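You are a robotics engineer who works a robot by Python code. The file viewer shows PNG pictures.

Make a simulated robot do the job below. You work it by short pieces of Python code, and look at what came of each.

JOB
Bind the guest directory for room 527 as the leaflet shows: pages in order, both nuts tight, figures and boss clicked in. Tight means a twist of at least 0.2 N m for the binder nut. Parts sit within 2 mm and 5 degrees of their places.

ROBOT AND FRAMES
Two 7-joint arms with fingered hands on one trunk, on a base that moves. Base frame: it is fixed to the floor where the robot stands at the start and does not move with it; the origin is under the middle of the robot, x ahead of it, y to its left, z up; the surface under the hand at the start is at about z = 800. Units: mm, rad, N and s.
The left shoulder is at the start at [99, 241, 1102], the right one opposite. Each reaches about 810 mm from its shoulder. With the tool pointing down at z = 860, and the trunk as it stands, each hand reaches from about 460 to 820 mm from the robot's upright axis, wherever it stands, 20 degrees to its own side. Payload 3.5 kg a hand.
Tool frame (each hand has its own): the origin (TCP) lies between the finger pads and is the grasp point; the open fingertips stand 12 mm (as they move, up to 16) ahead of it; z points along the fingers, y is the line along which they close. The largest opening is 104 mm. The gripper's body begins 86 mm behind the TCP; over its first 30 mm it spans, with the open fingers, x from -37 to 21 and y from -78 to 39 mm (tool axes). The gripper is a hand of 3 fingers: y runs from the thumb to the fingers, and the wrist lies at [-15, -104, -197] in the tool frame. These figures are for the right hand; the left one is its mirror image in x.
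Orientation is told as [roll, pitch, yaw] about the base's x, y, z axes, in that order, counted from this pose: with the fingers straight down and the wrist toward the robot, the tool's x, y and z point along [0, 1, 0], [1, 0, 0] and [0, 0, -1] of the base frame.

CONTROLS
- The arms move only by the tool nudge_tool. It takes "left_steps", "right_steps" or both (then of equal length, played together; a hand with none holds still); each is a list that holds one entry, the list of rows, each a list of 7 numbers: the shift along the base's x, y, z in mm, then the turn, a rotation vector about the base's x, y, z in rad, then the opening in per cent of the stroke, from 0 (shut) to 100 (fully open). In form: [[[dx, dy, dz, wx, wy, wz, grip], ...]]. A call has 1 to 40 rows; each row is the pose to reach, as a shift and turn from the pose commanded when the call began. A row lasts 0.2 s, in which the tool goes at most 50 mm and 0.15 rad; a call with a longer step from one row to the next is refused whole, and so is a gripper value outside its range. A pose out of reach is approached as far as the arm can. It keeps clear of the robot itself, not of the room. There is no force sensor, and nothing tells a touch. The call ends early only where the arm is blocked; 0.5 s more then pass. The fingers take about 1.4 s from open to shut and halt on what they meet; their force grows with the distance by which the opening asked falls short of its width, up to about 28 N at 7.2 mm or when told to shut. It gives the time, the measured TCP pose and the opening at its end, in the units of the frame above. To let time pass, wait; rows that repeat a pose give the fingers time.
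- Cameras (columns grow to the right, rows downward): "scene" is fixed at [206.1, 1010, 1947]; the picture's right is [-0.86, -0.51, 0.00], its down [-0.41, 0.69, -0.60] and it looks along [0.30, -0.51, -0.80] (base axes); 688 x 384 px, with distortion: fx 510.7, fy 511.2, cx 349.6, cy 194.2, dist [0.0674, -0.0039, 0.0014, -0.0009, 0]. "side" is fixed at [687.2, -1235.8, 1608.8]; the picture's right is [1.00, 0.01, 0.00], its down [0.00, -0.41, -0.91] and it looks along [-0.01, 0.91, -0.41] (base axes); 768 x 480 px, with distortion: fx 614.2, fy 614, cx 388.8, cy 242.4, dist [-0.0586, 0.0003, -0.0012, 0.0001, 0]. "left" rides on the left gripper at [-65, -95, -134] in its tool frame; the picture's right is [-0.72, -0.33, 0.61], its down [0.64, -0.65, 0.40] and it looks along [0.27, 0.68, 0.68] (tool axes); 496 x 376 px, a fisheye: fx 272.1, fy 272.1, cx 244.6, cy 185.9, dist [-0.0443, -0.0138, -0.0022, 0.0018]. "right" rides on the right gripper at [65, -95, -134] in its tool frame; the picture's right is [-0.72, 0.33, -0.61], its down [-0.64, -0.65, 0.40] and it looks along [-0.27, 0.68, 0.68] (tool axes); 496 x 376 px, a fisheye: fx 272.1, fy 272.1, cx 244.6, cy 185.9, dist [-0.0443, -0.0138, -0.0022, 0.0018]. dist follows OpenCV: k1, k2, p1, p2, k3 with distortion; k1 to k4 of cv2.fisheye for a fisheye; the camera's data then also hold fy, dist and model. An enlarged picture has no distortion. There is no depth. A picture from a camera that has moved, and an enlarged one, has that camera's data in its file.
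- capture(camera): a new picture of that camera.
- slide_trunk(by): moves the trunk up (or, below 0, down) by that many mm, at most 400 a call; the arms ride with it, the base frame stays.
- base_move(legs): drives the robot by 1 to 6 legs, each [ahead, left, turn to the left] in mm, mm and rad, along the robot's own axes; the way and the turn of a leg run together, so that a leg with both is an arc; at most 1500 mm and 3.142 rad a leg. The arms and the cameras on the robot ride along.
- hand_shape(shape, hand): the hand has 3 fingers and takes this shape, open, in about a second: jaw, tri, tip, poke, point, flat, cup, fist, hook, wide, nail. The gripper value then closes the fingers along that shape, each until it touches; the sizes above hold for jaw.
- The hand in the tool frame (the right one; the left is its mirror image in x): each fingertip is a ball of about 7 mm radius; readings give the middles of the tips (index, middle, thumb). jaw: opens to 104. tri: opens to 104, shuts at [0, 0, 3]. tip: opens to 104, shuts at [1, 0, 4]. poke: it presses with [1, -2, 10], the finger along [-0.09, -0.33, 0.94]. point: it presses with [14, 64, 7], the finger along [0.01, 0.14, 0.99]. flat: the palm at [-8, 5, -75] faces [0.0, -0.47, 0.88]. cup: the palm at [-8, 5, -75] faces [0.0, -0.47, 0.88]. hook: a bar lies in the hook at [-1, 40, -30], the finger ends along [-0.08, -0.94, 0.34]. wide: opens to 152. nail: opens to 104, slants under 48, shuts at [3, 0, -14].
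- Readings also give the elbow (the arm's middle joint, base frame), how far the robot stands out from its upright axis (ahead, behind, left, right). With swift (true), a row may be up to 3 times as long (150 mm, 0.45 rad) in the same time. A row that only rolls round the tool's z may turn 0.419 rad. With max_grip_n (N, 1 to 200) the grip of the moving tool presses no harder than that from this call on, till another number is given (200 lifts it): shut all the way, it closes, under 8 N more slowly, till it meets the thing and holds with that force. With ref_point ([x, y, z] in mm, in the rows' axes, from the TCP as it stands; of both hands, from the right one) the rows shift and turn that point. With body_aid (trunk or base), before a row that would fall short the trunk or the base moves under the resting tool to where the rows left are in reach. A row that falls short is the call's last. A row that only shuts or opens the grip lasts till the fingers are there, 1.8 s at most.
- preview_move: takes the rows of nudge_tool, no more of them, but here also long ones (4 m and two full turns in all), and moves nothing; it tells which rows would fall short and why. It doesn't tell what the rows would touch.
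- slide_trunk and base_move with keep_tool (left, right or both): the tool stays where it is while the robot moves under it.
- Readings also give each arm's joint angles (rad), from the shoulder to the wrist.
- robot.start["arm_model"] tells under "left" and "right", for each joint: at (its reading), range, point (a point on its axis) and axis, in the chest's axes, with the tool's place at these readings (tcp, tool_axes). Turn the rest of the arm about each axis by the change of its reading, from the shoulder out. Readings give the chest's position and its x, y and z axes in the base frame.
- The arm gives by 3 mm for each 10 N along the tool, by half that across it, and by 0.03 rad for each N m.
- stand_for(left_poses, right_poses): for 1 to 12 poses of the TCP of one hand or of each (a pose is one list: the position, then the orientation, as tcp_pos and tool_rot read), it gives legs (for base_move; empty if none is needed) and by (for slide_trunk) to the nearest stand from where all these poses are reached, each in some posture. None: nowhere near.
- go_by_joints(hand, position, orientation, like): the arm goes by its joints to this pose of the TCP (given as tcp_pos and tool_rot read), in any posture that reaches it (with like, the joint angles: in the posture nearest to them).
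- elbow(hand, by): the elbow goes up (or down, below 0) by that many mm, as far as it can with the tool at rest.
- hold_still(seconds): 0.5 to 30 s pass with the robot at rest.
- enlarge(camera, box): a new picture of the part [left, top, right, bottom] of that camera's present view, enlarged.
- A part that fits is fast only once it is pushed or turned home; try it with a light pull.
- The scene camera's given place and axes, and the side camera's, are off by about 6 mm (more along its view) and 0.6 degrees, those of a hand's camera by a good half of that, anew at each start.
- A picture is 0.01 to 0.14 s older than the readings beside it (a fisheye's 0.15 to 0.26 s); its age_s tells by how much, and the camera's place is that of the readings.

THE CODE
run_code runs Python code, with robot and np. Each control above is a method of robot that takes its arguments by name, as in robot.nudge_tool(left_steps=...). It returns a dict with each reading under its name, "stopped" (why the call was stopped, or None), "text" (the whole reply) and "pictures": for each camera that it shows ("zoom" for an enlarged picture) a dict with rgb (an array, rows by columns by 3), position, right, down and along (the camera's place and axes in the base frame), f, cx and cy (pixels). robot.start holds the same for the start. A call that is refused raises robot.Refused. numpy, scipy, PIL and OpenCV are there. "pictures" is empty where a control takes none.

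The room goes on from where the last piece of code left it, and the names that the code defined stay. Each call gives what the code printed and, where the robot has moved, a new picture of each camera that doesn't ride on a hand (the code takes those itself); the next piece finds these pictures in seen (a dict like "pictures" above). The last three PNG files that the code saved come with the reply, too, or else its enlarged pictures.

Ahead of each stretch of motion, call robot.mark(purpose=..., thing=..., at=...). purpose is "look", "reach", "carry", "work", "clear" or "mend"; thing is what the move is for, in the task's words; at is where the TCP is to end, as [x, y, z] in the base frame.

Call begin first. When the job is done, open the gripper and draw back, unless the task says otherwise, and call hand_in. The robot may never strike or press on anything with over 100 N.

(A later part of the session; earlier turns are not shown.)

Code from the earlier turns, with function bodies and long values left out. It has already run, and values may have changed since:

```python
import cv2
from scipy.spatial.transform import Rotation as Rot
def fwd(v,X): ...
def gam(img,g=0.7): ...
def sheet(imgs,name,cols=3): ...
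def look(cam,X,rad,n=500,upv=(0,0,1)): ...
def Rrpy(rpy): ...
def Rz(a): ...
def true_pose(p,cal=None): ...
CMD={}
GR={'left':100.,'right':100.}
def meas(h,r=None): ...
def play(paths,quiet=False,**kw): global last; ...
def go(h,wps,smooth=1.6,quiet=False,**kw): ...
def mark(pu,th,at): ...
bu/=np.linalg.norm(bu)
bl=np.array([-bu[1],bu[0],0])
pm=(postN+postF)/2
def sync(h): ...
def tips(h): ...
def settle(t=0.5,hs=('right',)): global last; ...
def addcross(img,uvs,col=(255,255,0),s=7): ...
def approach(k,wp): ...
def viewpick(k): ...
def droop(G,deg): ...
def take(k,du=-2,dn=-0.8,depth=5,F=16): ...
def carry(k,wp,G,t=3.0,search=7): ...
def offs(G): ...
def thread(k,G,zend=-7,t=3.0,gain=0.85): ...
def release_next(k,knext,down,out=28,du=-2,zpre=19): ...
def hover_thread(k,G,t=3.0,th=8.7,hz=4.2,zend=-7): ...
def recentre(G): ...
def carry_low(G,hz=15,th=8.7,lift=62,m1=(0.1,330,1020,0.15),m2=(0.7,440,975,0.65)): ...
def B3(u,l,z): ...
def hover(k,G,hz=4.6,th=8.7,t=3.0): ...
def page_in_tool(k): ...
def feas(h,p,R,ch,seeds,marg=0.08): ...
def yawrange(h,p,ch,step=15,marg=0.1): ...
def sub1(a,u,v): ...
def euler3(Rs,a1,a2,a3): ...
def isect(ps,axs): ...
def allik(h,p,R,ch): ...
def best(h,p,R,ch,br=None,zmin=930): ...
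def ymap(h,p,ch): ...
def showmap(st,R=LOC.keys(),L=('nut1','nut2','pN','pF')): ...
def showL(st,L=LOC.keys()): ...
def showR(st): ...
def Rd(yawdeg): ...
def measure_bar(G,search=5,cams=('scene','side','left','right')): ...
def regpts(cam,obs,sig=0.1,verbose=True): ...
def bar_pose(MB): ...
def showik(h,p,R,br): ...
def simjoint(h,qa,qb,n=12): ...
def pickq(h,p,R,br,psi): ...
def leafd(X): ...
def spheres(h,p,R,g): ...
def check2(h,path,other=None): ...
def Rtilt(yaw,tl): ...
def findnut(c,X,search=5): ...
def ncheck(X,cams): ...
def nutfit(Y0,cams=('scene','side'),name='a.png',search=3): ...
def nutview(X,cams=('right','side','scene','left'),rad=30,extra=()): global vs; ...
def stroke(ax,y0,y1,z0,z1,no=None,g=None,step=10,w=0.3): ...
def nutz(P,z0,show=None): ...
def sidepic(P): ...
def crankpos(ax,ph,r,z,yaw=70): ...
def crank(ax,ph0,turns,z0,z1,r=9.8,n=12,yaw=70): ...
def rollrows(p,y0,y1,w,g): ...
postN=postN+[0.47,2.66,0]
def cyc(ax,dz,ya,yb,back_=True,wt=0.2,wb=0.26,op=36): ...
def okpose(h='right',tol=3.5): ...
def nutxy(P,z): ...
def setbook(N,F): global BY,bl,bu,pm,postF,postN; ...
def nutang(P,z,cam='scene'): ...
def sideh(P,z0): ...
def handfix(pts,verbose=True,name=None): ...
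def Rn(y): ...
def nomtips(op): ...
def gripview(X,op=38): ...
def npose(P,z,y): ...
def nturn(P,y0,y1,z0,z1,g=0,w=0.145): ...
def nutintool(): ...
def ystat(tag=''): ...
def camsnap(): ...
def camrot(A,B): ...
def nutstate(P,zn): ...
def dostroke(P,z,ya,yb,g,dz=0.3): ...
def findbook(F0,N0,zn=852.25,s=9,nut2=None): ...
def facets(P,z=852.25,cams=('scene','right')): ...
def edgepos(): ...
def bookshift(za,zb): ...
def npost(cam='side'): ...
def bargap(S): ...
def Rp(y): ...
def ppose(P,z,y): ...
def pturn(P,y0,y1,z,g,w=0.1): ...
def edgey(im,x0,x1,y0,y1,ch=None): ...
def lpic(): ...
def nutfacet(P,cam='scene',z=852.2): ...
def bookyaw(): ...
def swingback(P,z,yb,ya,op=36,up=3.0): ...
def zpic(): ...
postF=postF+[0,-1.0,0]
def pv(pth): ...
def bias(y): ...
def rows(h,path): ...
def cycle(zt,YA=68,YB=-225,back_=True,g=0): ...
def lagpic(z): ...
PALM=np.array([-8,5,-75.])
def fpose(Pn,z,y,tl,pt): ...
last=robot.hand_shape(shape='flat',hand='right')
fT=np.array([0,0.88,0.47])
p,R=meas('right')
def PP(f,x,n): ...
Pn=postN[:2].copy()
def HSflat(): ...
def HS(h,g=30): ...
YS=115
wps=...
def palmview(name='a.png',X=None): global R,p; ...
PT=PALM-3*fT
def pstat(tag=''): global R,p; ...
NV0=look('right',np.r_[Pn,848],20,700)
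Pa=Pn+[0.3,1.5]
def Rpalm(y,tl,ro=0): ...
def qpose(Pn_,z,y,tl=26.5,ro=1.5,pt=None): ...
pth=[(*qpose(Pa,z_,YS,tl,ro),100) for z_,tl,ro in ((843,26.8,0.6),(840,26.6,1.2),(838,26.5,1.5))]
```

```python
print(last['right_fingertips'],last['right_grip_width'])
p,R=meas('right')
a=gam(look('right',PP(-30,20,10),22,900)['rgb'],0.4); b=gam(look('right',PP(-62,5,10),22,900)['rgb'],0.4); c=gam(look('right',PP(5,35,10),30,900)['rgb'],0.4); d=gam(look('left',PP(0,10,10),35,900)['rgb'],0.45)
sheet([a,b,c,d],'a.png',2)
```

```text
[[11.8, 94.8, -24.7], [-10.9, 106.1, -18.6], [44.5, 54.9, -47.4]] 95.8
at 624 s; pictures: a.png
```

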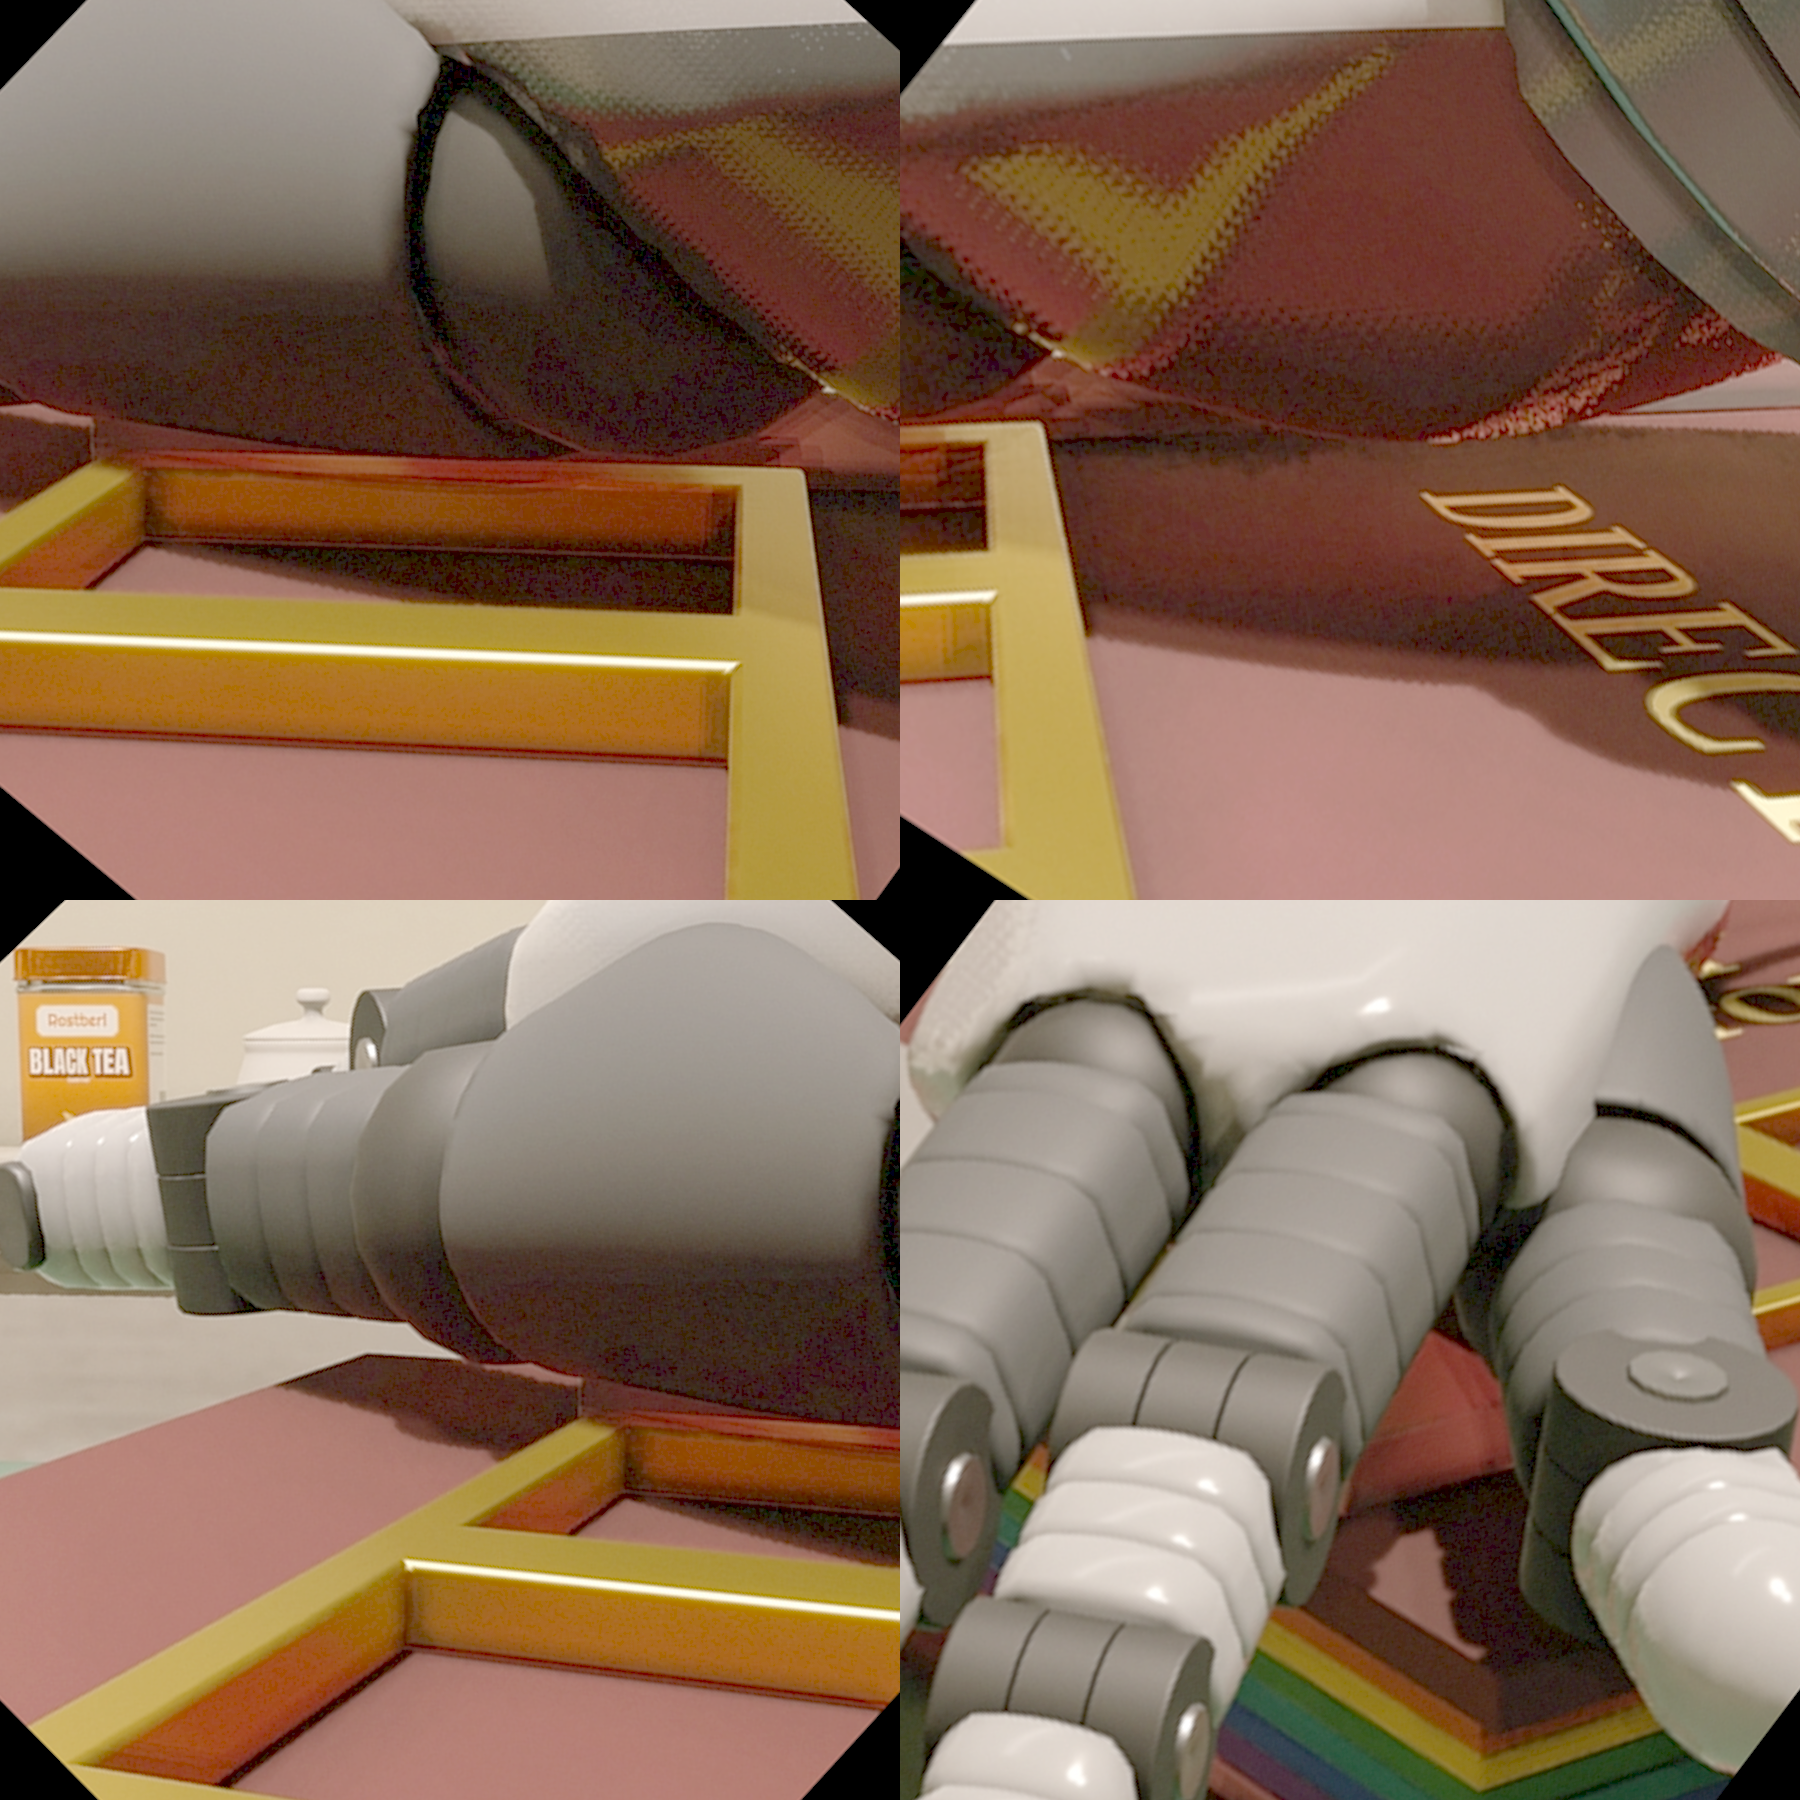

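```python
def qturn(Pn_,y0,y1,z,w=0.09,**k):
    n=int(np.ceil(abs(np.radians(y1-y0))/w+0.8)); s=np.r_[0.6,np.ones(max(n-2,0)),0.6][:max(n,2)]; f=np.cumsum(s)/s.sum()
    return [(*qpose(Pn_,z,y0+(y1-y0)*a,**k),100) for a in f]
pth=qturn(Pa,YS,YS-27,838); t_=pv(pth); print(t_)
if 'every' in t_:
    mark('work','binder nut',pth[-1][0])
    play({'right':pth},quiet=True); pstat('twist'); print(last['right_fingertips'],'far',nutxy(postF,852.2))
    palmview()
```

```text
every row is in reach
STOPPED time: 625.0
left_tcp_pos: [497.4, 812.3, 949.8]
left_tool_rot: [-0.002, -0.696, -0.693]
left_grip_width: 14.1
left_shape: jaw
left_fingertips: [[-5.8, 14.3, 4.5], [11.1, 13.8, 4.4], [0.3, -15.1, 3.9]]
left_joint angles: [0.586, 1.072, -0.264, 1.913, 2.136, -0.845, -0.951]
left_elbow: [81.1, 932.0, 969.0]
right_tcp_pos: [572.8, 625.9, 780.0]
right_tool_rot: [0.013, -0.472, 1.767]
right_grip_width: 95.8
right_shape: flat
right_fingertips: [[11.8, 94.8, -24.7], [-10.9, 106.1, -18.6], [39.6, 57.3, -46.9]]
right_joint angles: [1.574, 0.595, -1.922, 1.698, -0.41, 0.136, 1.665]
right_elbow: [611.9, 202.6, 1031.1]
right joints allow a turn about the tool's z of: [3.142, -4.887]
trunk travel left (down, up): [-200.0, 554.0]
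robot x, y, heading: [125.4, 401.4, 0.43]
stands out: [540.0, 240.0, 577.0, 459.0]
chest position: [199.1, 434.3, 1106.0]
chest axes: [[0.8846, 0.4101, -0.2219], [-0.4205, 0.9073, 0.0001], [0.2014, 0.0933, 0.9751]]
stopped in row 6 (right hand): the arm was blocked; the commanded pose is now the measured one
Traceback (most recent call last):
  File "code208", line 7, in <module>
    play({'right':pth},quiet=True); pstat('twist'); print(last['right_fingertips'],'far',nutxy(postF,852.2))
    ~~~~^^^^^^^^^^^^^^^^^^^^^^^^^^
  File "code17", line 36, in play
    print('STOPPED',last['text']); raise RuntimeError('stopped')
                                   ^^^^^^^^^^^^^^^^^^^^^^^^^^^^^
RuntimeError: stopped
at 625 s; pictures: scene, side
```

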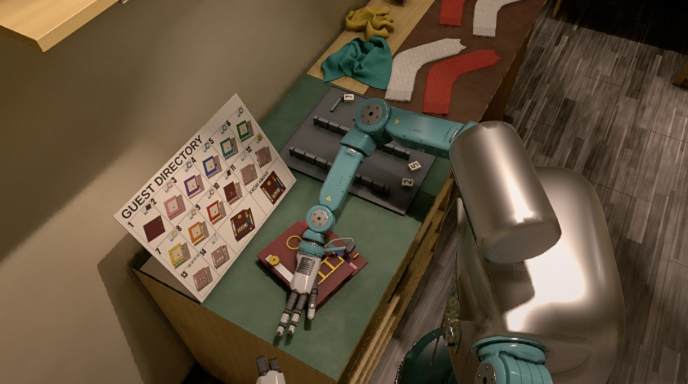

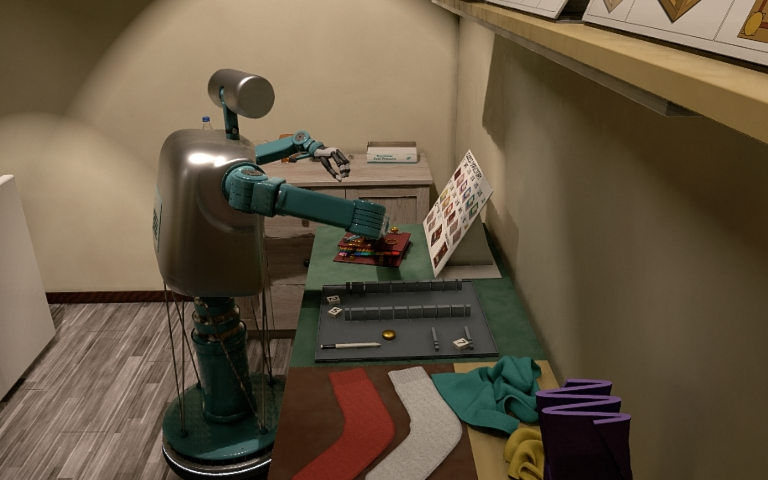

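```python
def resync(h='right'):
    global last
    last=robot.hold_still(seconds=0.5); sync(h)
txt=None
# take over the measured pose as the commanded one
class _S: pass
CMD['right']=(np.array([572.8,625.9,780.0]),Rrpy([0.013,-0.472,1.767]))
p0,R0=CMD['right']; print('palm',p0+R0@PT)
mark('look','binder nut',p0+[0,0,30])
play({'right':[(p0+[0,0,z_],R0,100) for z_ in (5,15,25,30)]},quiet=True); settle(0.5,()); pstat('up')
print('far',nutxy(postF,852.2))
NV1=look('right',np.r_[Pn,848],20,700)
sheet([gam(NV0['rgb'],0.6),gam(NV1['rgb'],0.6)],'a.png',2)
```

```text
palm [587.97 595.69 849.03]
up t 626.7 palm [587.6 596.  878.7] give f,l,z [ 0.4  0.3 -0.4] roll,pitch,yaw err [3.6 2.  2.8] q [ 1.68  0.6  -1.97  1.75 -0.38  0.12  1.71]
far (array([684.7 , 575.61, 852.2 ]), np.float64(0.7732418480001269))
at 627 s; pictures: scene, side, a.png
```

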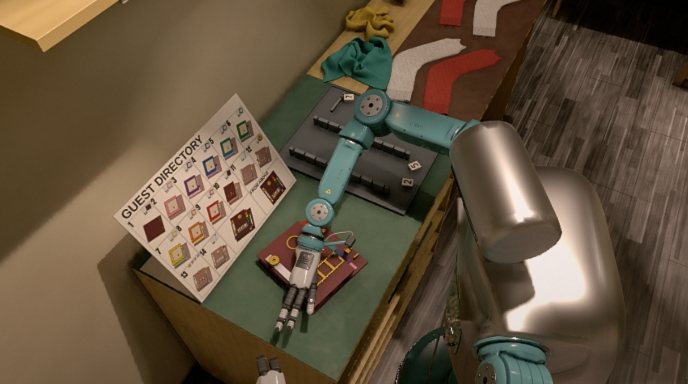

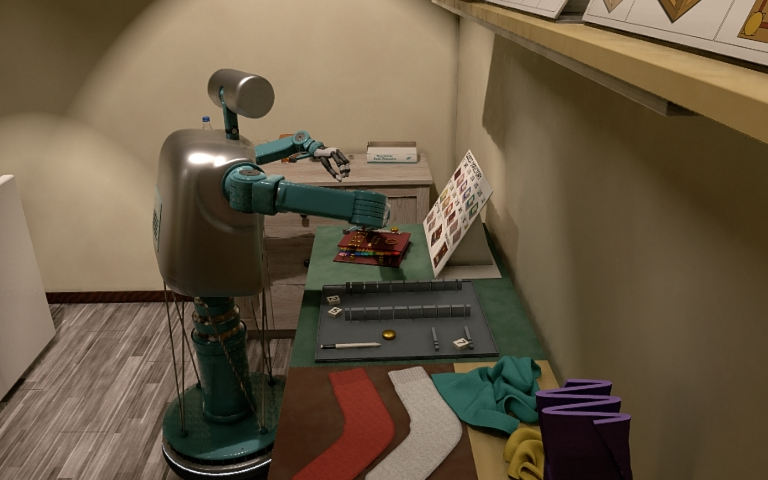

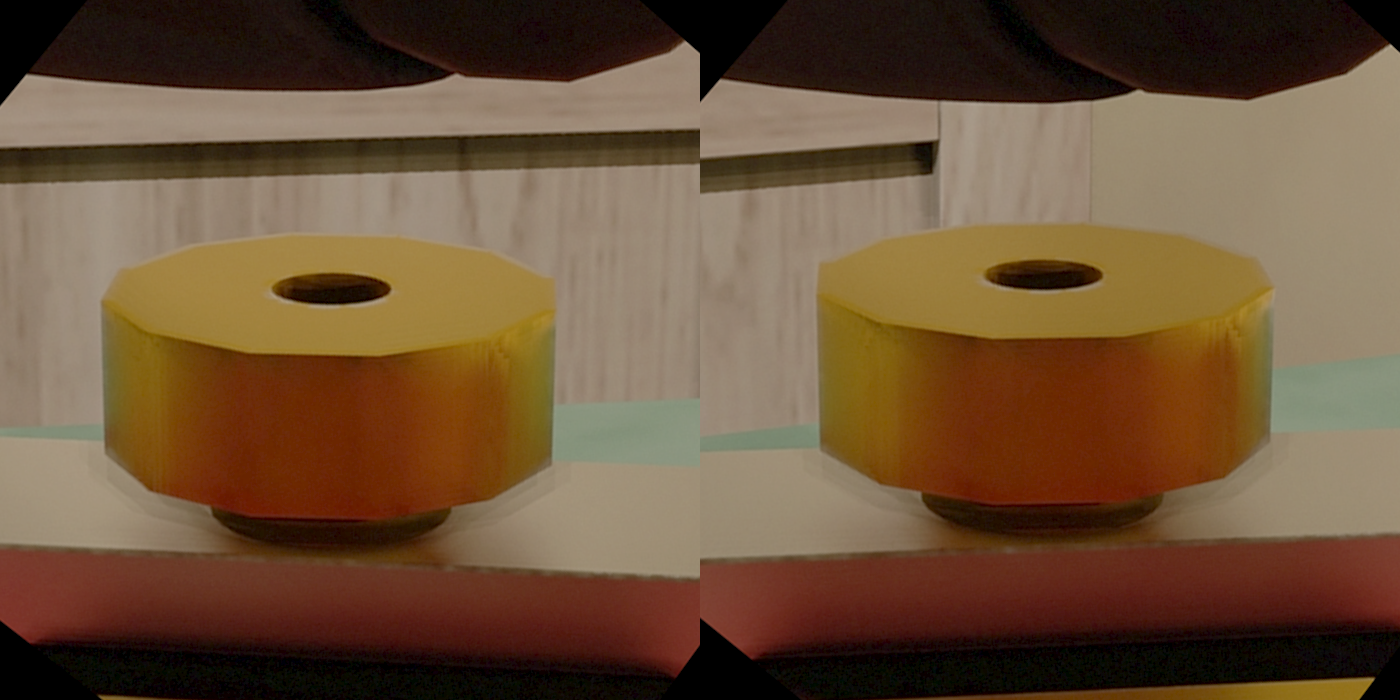

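```python
from scipy.optimize import minimize
def polyfit_nut(v,P0,z0,show=None):
    I=cv2.GaussianBlur(gam(v['rgb'],0.6).astype(np.float32),(0,0),1.8); gx=np.gradient(I,axis=1); gy=np.gradient(I,axis=0)
    oc=true_pose(v['src'])[1]; t=np.linspace(0.08,0.92,14)
    def edges(x):
        k=np.radians(x[3]+15+30*np.arange(13)); V=np.c_[x[0]+13*np.cos(k),x[1]+13*np.sin(k),np.full(13,x[2])]; E=[]
        for i in range(12):
            E.append((V[i],V[i+1])); m=(V[i]+V[i+1])/2; n=m-[x[0],x[1],x[2]]
            if n@(oc-m)>0: E.append((V[i]-[0,0,x[4]],V[i+1]-[0,0,x[4]]))
        E=np.array(E); A=fwd(v,E[:,0]); B=fwd(v,E[:,1]); return A,B
    def score(x):
        A,B=edges(x); d=B-A; L=np.linalg.norm(d,axis=1); n=np.c_[-d[:,1],d[:,0]]/L[:,None]
        U=(A[:,None]+d[:,None]*t[None,:,None]).astype(np.float32)
        from scipy.ndimage import map_coordinates as mc
        g=np.sqrt(sum((mc(gx[...,c],[U[...,1],U[...,0]],order=1)*n[:,:1]+mc(gy[...,c],[U[...,1],U[...,0]],order=1)*n[:,1:])**2 for c in range(3)))
        return -((g/(g+3)).mean(1)*L).sum()/L.sum()
    # coarse start from the yellow blob
    rgb=v['rgb'].astype(float); res=[]
    dv=np.r_[P0[:2],z0]-oc; dv[2]=0; dv/=np.linalg.norm(dv); lat=np.array([-dv[1],dv[0],0])
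    c=[(score([*(np.r_[P0[:2],0]+a*lat)[:2],z0+b,th,8.9]),a,b,th) for a in np.arange(-2.4,2.5,0.4) for b in np.arange(-2,2.1,0.25) for th in (0,15)]
    _,a,b,_=min(c)
    for th in range(0,30,6):
        x0=np.array([*(np.r_[P0[:2],0]+a*lat)[:2],z0+b,th,8.9]); sim=np.vstack([x0,x0+np.diag([0.3,0.3,0.15,3,0.15])])
        r=minimize(score,x0,method='Nelder-Mead',options=dict(initial_simplex=sim,xatol=0.01,fatol=1e-5,maxfev=350)); res.append((r.fun,r.x))
    f,x=min(res,key=lambda a:a[0]); A,B=edges(x)
    im=addcross(gam(v['rgb'],0.6),np.r_[A,B],(0,255,255),3)
    if show is not None: show.append(im)
    print('   fit',x[:3].round(2),'angle %.1f'%(x[3]%30),'h %.2f'%x[4],'score %.3f'%-f,[round(float(a[1][3]%30),1) for a in res]); return x
sh=[]; x0_=polyfit_nut(NV0,Pn,852.35,sh); x1_=polyfit_nut(NV1,Pn,852.35,sh); sheet(sh,'a.png',2)
```

```text
fit [585.79 598.53 851.19] angle 21.1 h 9.15 score 0.741 [21.1, 19.2, 19.3, 19.4, 21.1]
   fit [586.53 597.85 852.23] angle 13.3 h 9.14 score 0.735 [14.6, 13.3, 13.3, 13.3, 13.3]
at 627 s; pictures: a.png
```

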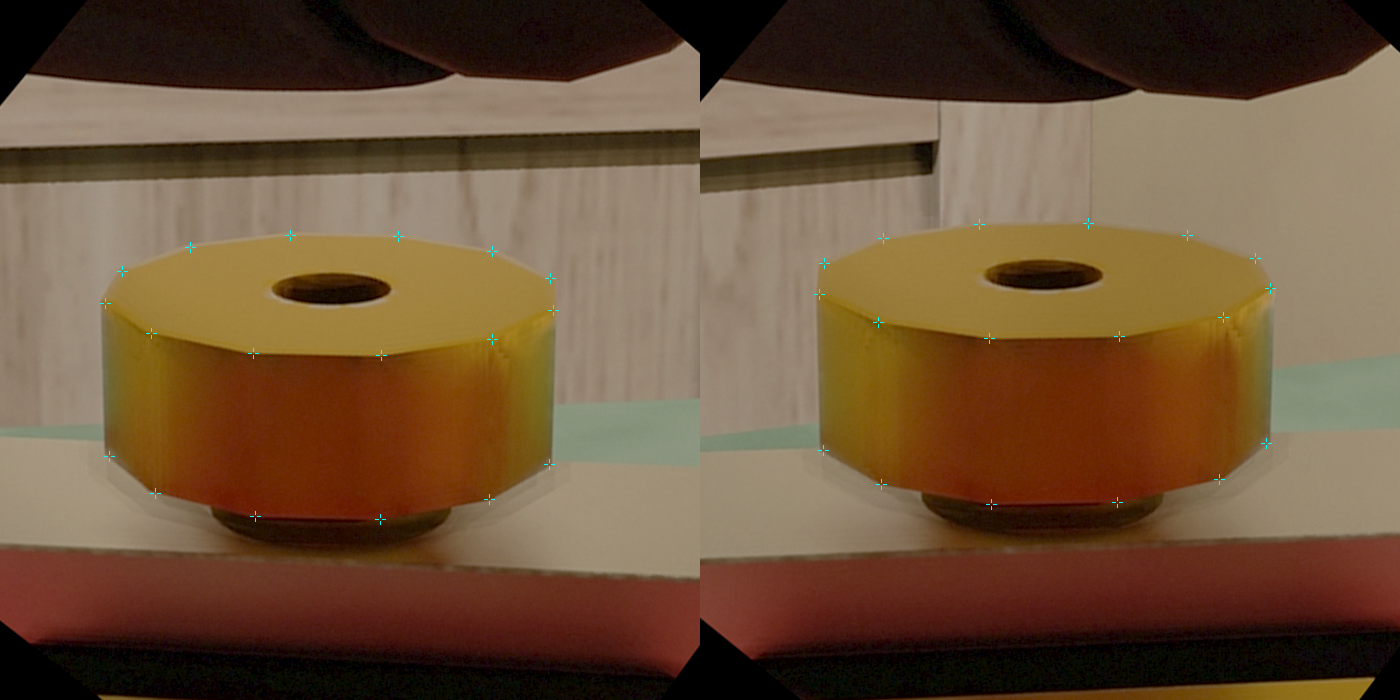

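```python
def safeplay(pth,**kw):
    global last
    rw=rows('right',pth); last=robot.nudge_tool(right_steps=[rw],**kw)
    if last['stopped']:
        print('STOPPED:',last['stopped']); sync('right'); return False
    CMD['right']=pth[-1][:2]; GR['right']=pth[-1][2]; return True
Pn=np.array([586.7,597.4]); Pa=Pn+[0.2,1.2]; y0=103; ZP=839.5
down=[(*qpose(Pa,z_,y0),100) for z_ in (875,866,857,851,846,842,ZP)]
t_=pv(down+qturn(Pa,y0,y0-54,ZP,w=0.14)); print(t_)
if 'every' in t_:
    mark('work','binder nut',qpose(Pa,ZP,y0-54)[0])
    ok=safeplay(down); pstat('down')
    if ok: ok=safeplay(qturn(Pa,y0,y0-27,ZP,w=0.15)); pstat('tw1'); print(last['right_fingertips'][2],'far',nutxy(postF,852.2))
    palmview()
```

```text
every row is in reach
down t 628.6 palm [586.4 597.9 848.2] give f,l,z [-0.6  0.6  8.7] roll,pitch,yaw err [-7.4 -1.5 -8.3] q [ 1.57  0.58 -1.93  1.67 -0.39  0.16  1.65]
STOPPED: stopped in row 2 (right hand): the arm was blocked; the commanded pose is now the measured one
tw1 t 629.5 palm [586.2 599.4 848. ] give f,l,z [0. 0. 0.] roll,pitch,yaw err [0. 0. 0.] q [ 1.59  0.58 -1.95  1.7  -0.38  0.1   1.67]
[39.8, 56.9, -47.4] far (array([685.15, 576.17, 852.2 ]), np.float64(0.7798980003983381))
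at 629 s; pictures: scene, side, a.png
```

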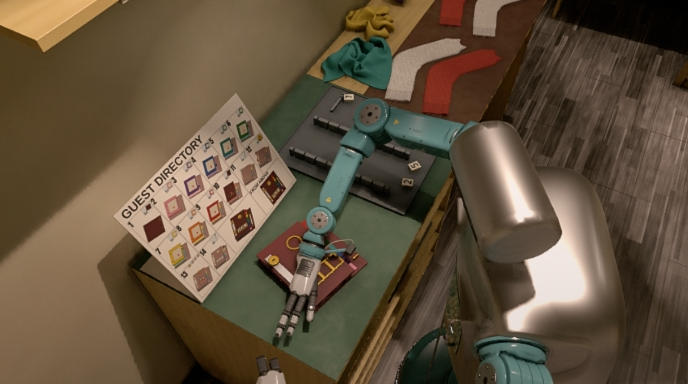

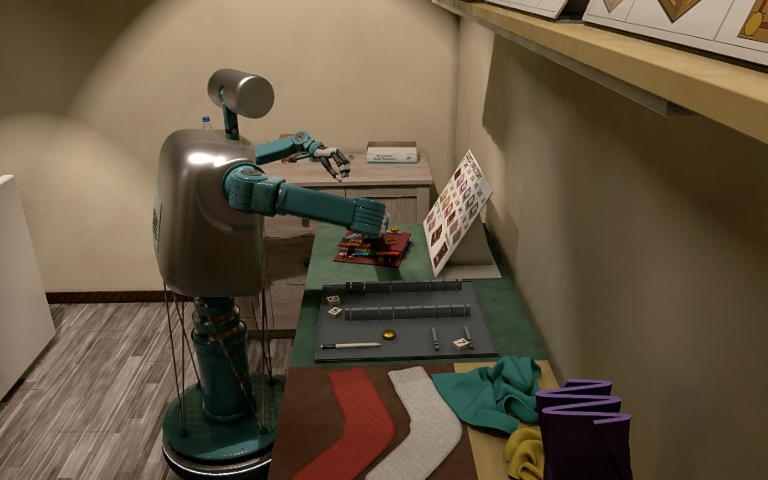

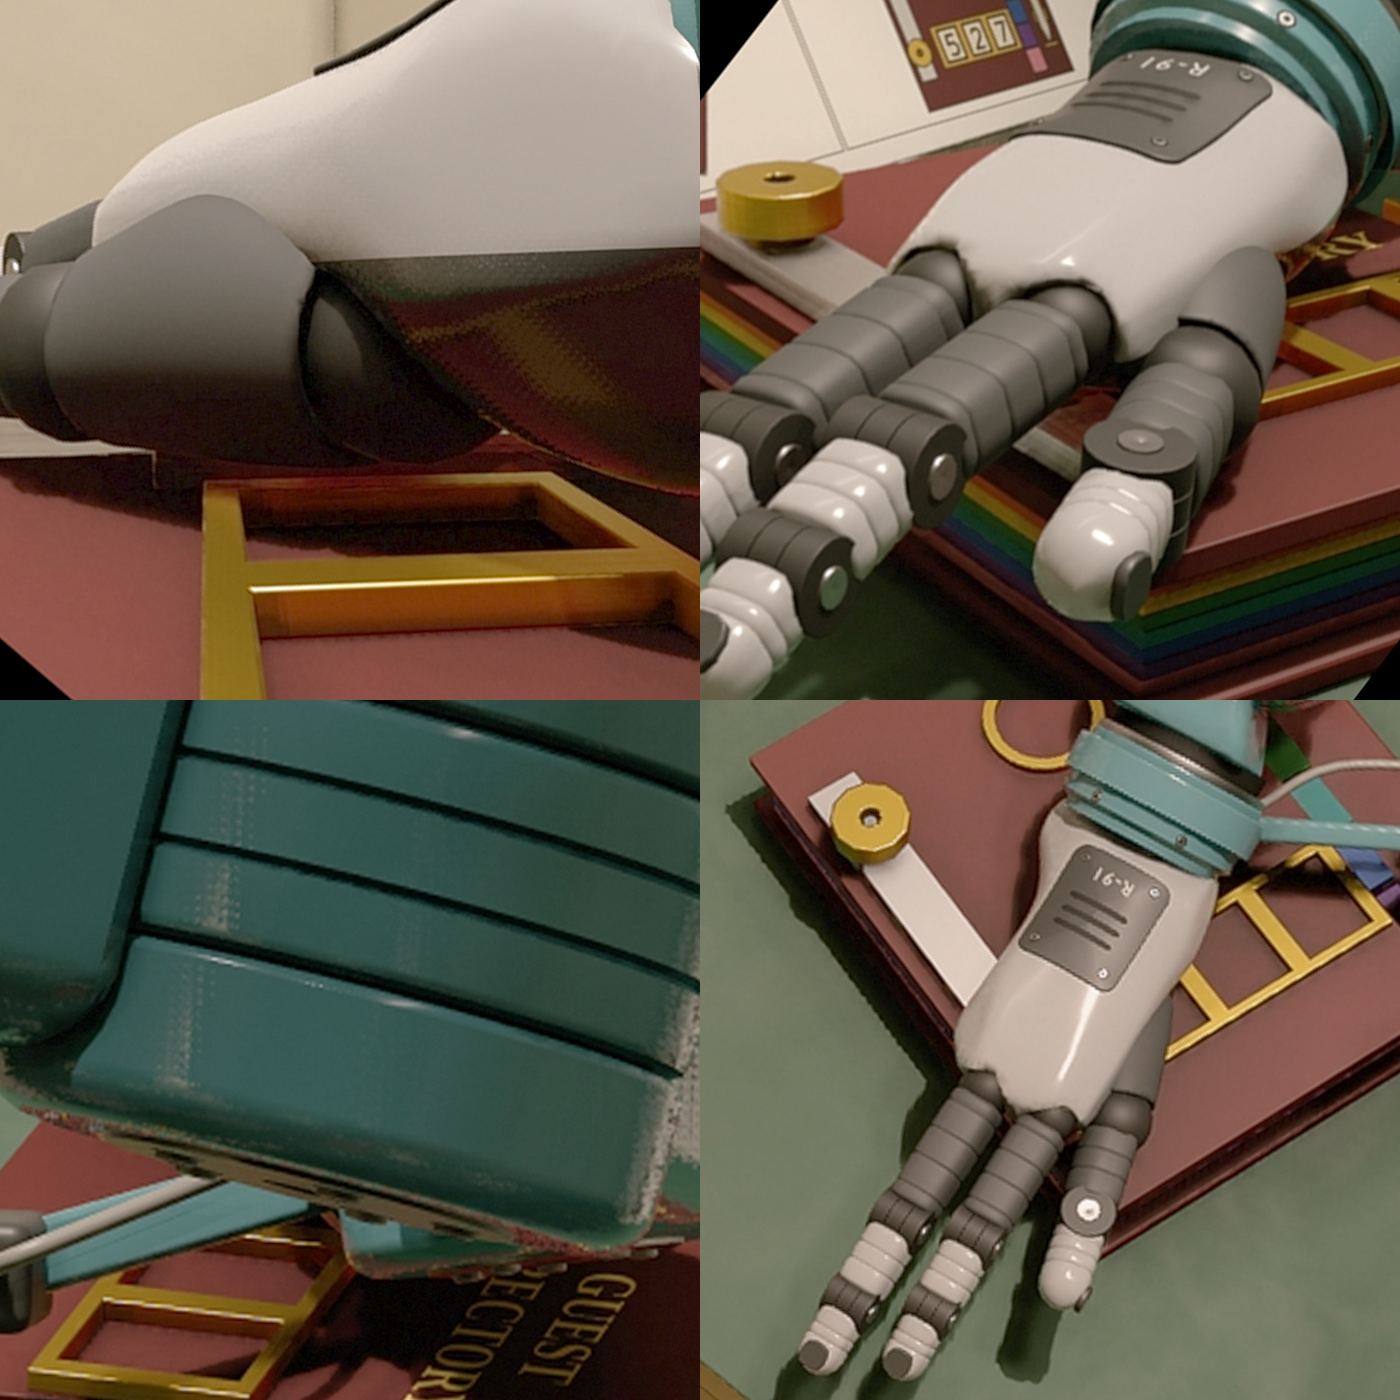

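```python
print(last['text'])
p,R=meas('right')
a=gam(look('right',PP(-55,5,10),25,900)['rgb'],0.4); b=gam(look('right',PP(-85,0,8),25,900)['rgb'],0.4); c=gam(look('side',PP(-70,0,8),60,900)['rgb'],0.5); d=gam(look('left',PP(-60,10,10),50,900)['rgb'],0.5)
sheet([a,b,c,d],'a.png',2)
for nm,q_ in (('heel',(-62,0,9.5)),('thumb base',(-35,20,9)),('flange',(-88,-7,10))):
    X=PP(*q_); print(nm,'u %.1f l %.1f z %.1f'%((X-pm)@bu,(X-pm)@bl,X[2]))
```

```text
time: 629.5
left_tcp_pos: [498.2, 812.0, 949.9]
left_tool_rot: [-0.002, -0.696, -0.695]
left_grip_width: 14.1
left_shape: jaw
left_fingertips: [[-5.8, 14.3, 4.5], [11.1, 13.8, 4.4], [0.9, -15.0, 3.2]]
left_joint angles: [0.586, 1.072, -0.265, 1.913, 2.136, -0.845, -0.953]
left_elbow: [81.1, 932.0, 969.0]
right_tcp_pos: [571.3, 629.1, 778.7]
right_tool_rot: [0.021, -0.461, 1.743]
right_grip_width: 95.8
right_shape: flat
right_fingertips: [[11.8, 94.8, -24.7], [-10.9, 106.1, -18.6], [39.8, 56.9, -47.4]]
right_joint angles: [1.593, 0.578, -1.948, 1.7, -0.379, 0.103, 1.667]
right_elbow: [612.4, 206.3, 1038.0]
right joints allow a turn about the tool's z of: [3.142, -4.887]
trunk travel left (down, up): [-200.0, 554.0]
robot x, y, heading: [125.4, 401.3, 0.43]
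stands out: [542.0, 240.0, 576.0, 455.0]
chest position: [199.8, 436.1, 1105.7]
chest axes: [[0.8847, 0.4101, -0.2215], [-0.4205, 0.9073, 0.0001], [0.201, 0.093, 0.9752]]
stopped in row 2 (right hand): the arm was blocked; the commanded pose is now the measured one
heel u -28.0 l -52.4 z 840.3
thumb base u -57.0 l -35.4 z 840.4
flange u -11.4 l -73.5 z 840.4
at 629 s; pictures: a.png
```

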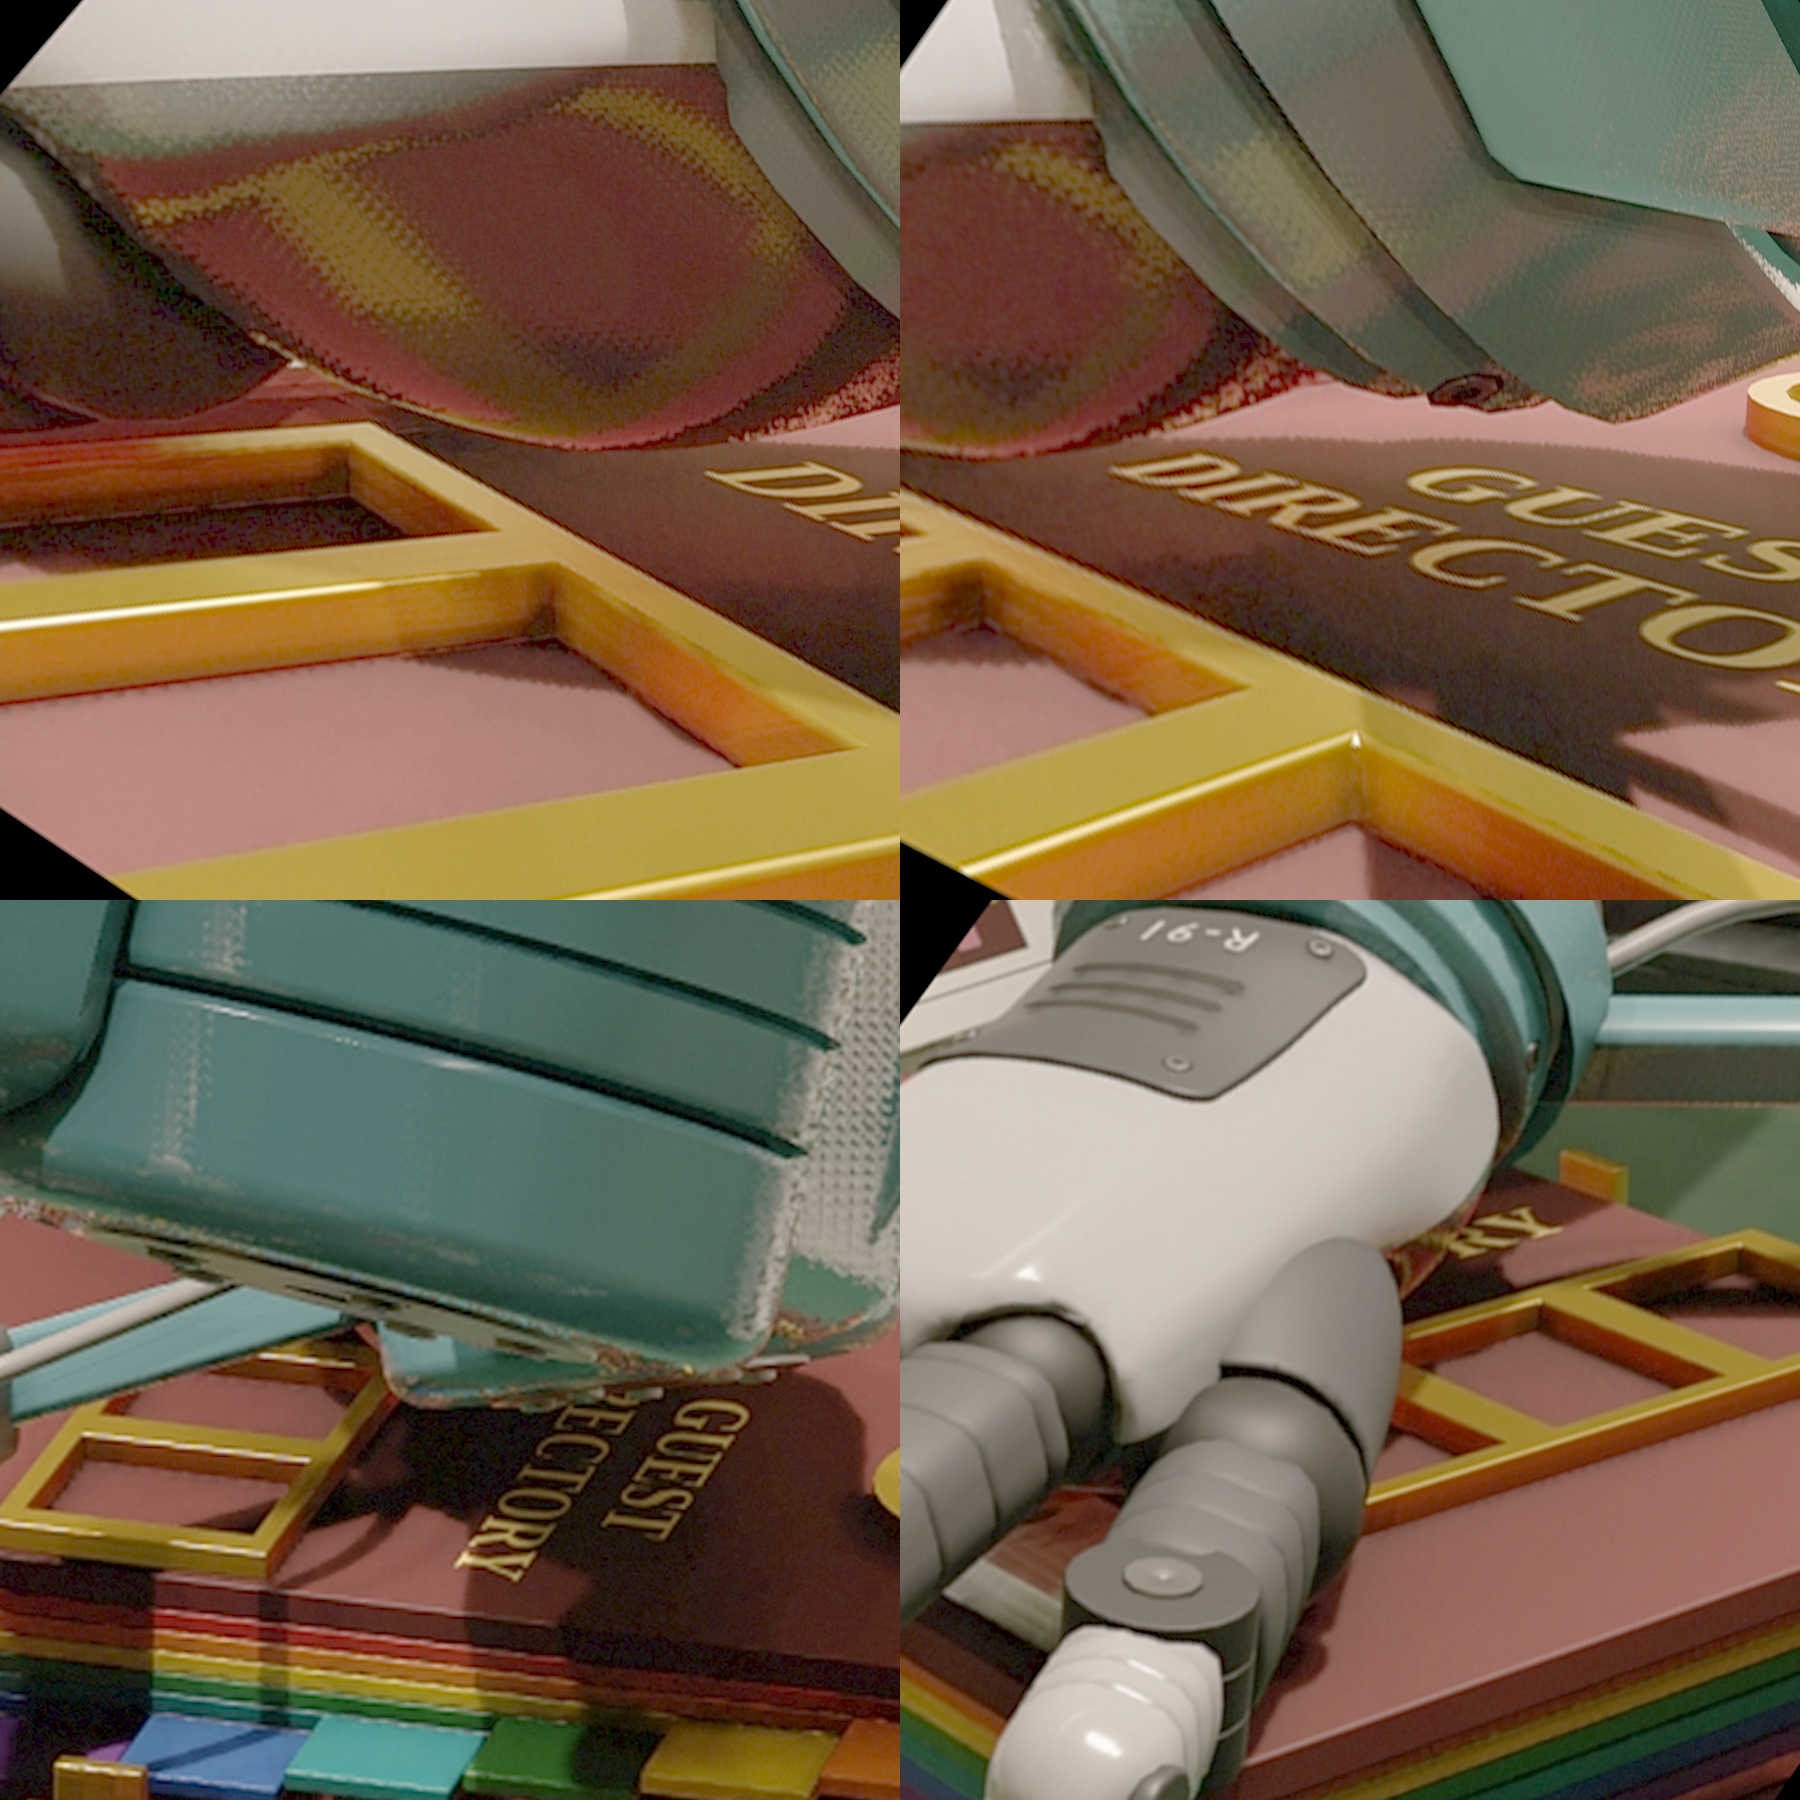

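```python
y0=99.8; Pa=np.array([587.0,598.8]); ZP=840.0
pth=[(*qpose(Pa,z_,y0),100) for z_ in (845,842,ZP)]+qturn(Pa,y0,y0-50,ZP,w=0.07)
t_=pv(pth); print(t_,len(pth))
mark('work','binder nut',pth[-1][0])
ok=safeplay(pth); pstat('tw'); print(np.degrees(last['right_tool_rot'][2]),last['right_fingertips'][2],'far',nutxy(postF,852.2))
palmview()
```

```text
every row is in reach 17
STOPPED: stopped in row 5 (right hand): the arm was blocked; the commanded pose is now the measured one
tw t 630.8 palm [589.  597.4 850.5] give f,l,z [0. 0. 0.] roll,pitch,yaw err [0. 0. 0.] q [ 1.59  0.59 -1.94  1.7  -0.38  0.1   1.66]
99.23629011665858 [39.8, 56.9, -47.4] far (array([685.69, 576.57, 852.2 ]), np.float64(0.7800700587215302))
at 631 s; pictures: scene, side, a.png
```

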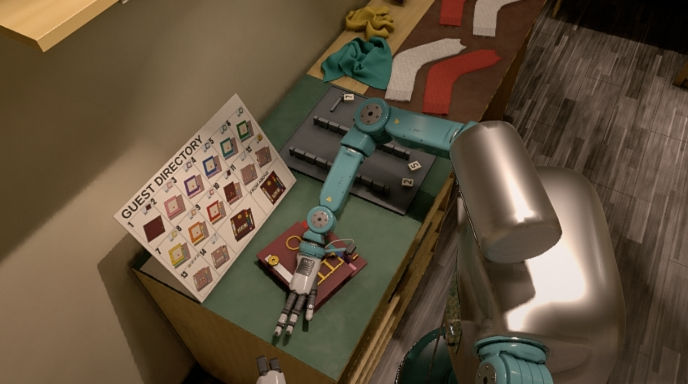

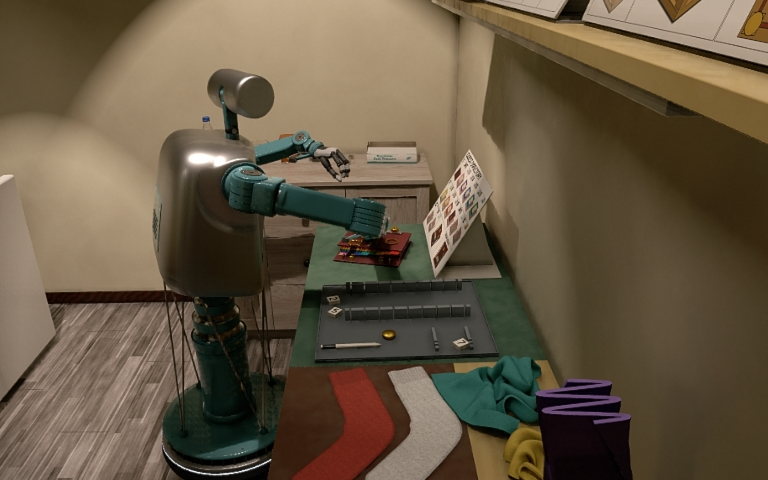

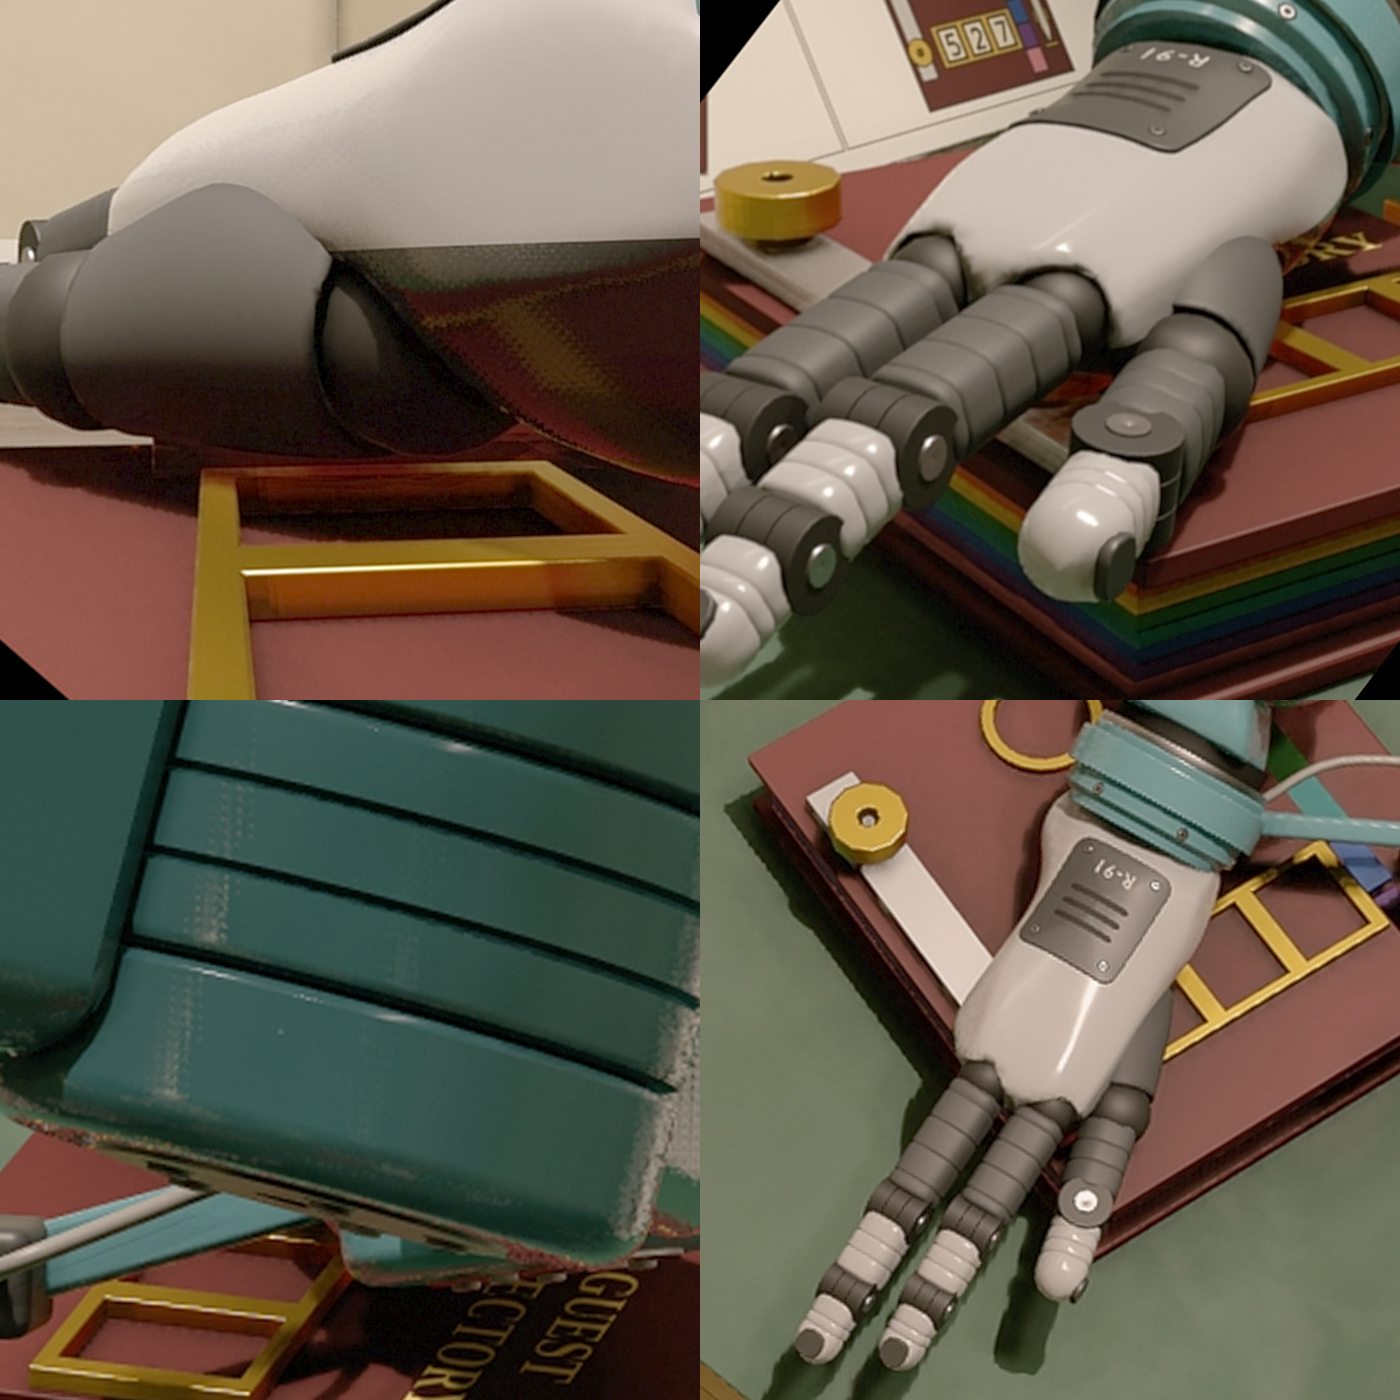

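```python
Pn=np.array([587.7,598.3]); Pa=Pn+[0.2,1.0]
y0=np.degrees(last['right_tool_rot'][2])
pth=[(*qpose(Pa,z_,y_),100) for z_,y_ in ((855,y0),(864,y0),(873,y0-2),(878,y0-6),(879,y0-10),(879,86))]
t_=pv(pth); print(t_)
mark('mend','binder nut',pth[-1][0])
ok=safeplay(pth); settle(0.5,()); pstat('up'); print(np.degrees(last['right_tool_rot'][2]),'far',nutxy(postF,852.2))
NV2=look('right',np.r_[Pn,848],20,700); sh=[]; x2_=polyfit_nut(NV2,Pn,852.3,sh); sheet(sh,'a.png',1)
```

```text
every row is in reach
up t 632.9 palm [587.2 600.8 877.3] give f,l,z [ 1.4  0.8 -1.7] roll,pitch,yaw err [ 3.3 -2.7 -2.3] q [ 1.73  0.58 -2.06  1.89 -0.24 -0.28  1.75]
85.02693679741417 far (array([685.76, 576.51, 852.2 ]), np.float64(0.7744155313933281))
   fit [588.14 599.9  852.03] angle 6.1 h 9.07 score 0.752 [6.1, 6.1, 6.1, 7.7, 7.7]
at 633 s; pictures: scene, side, a.png
```

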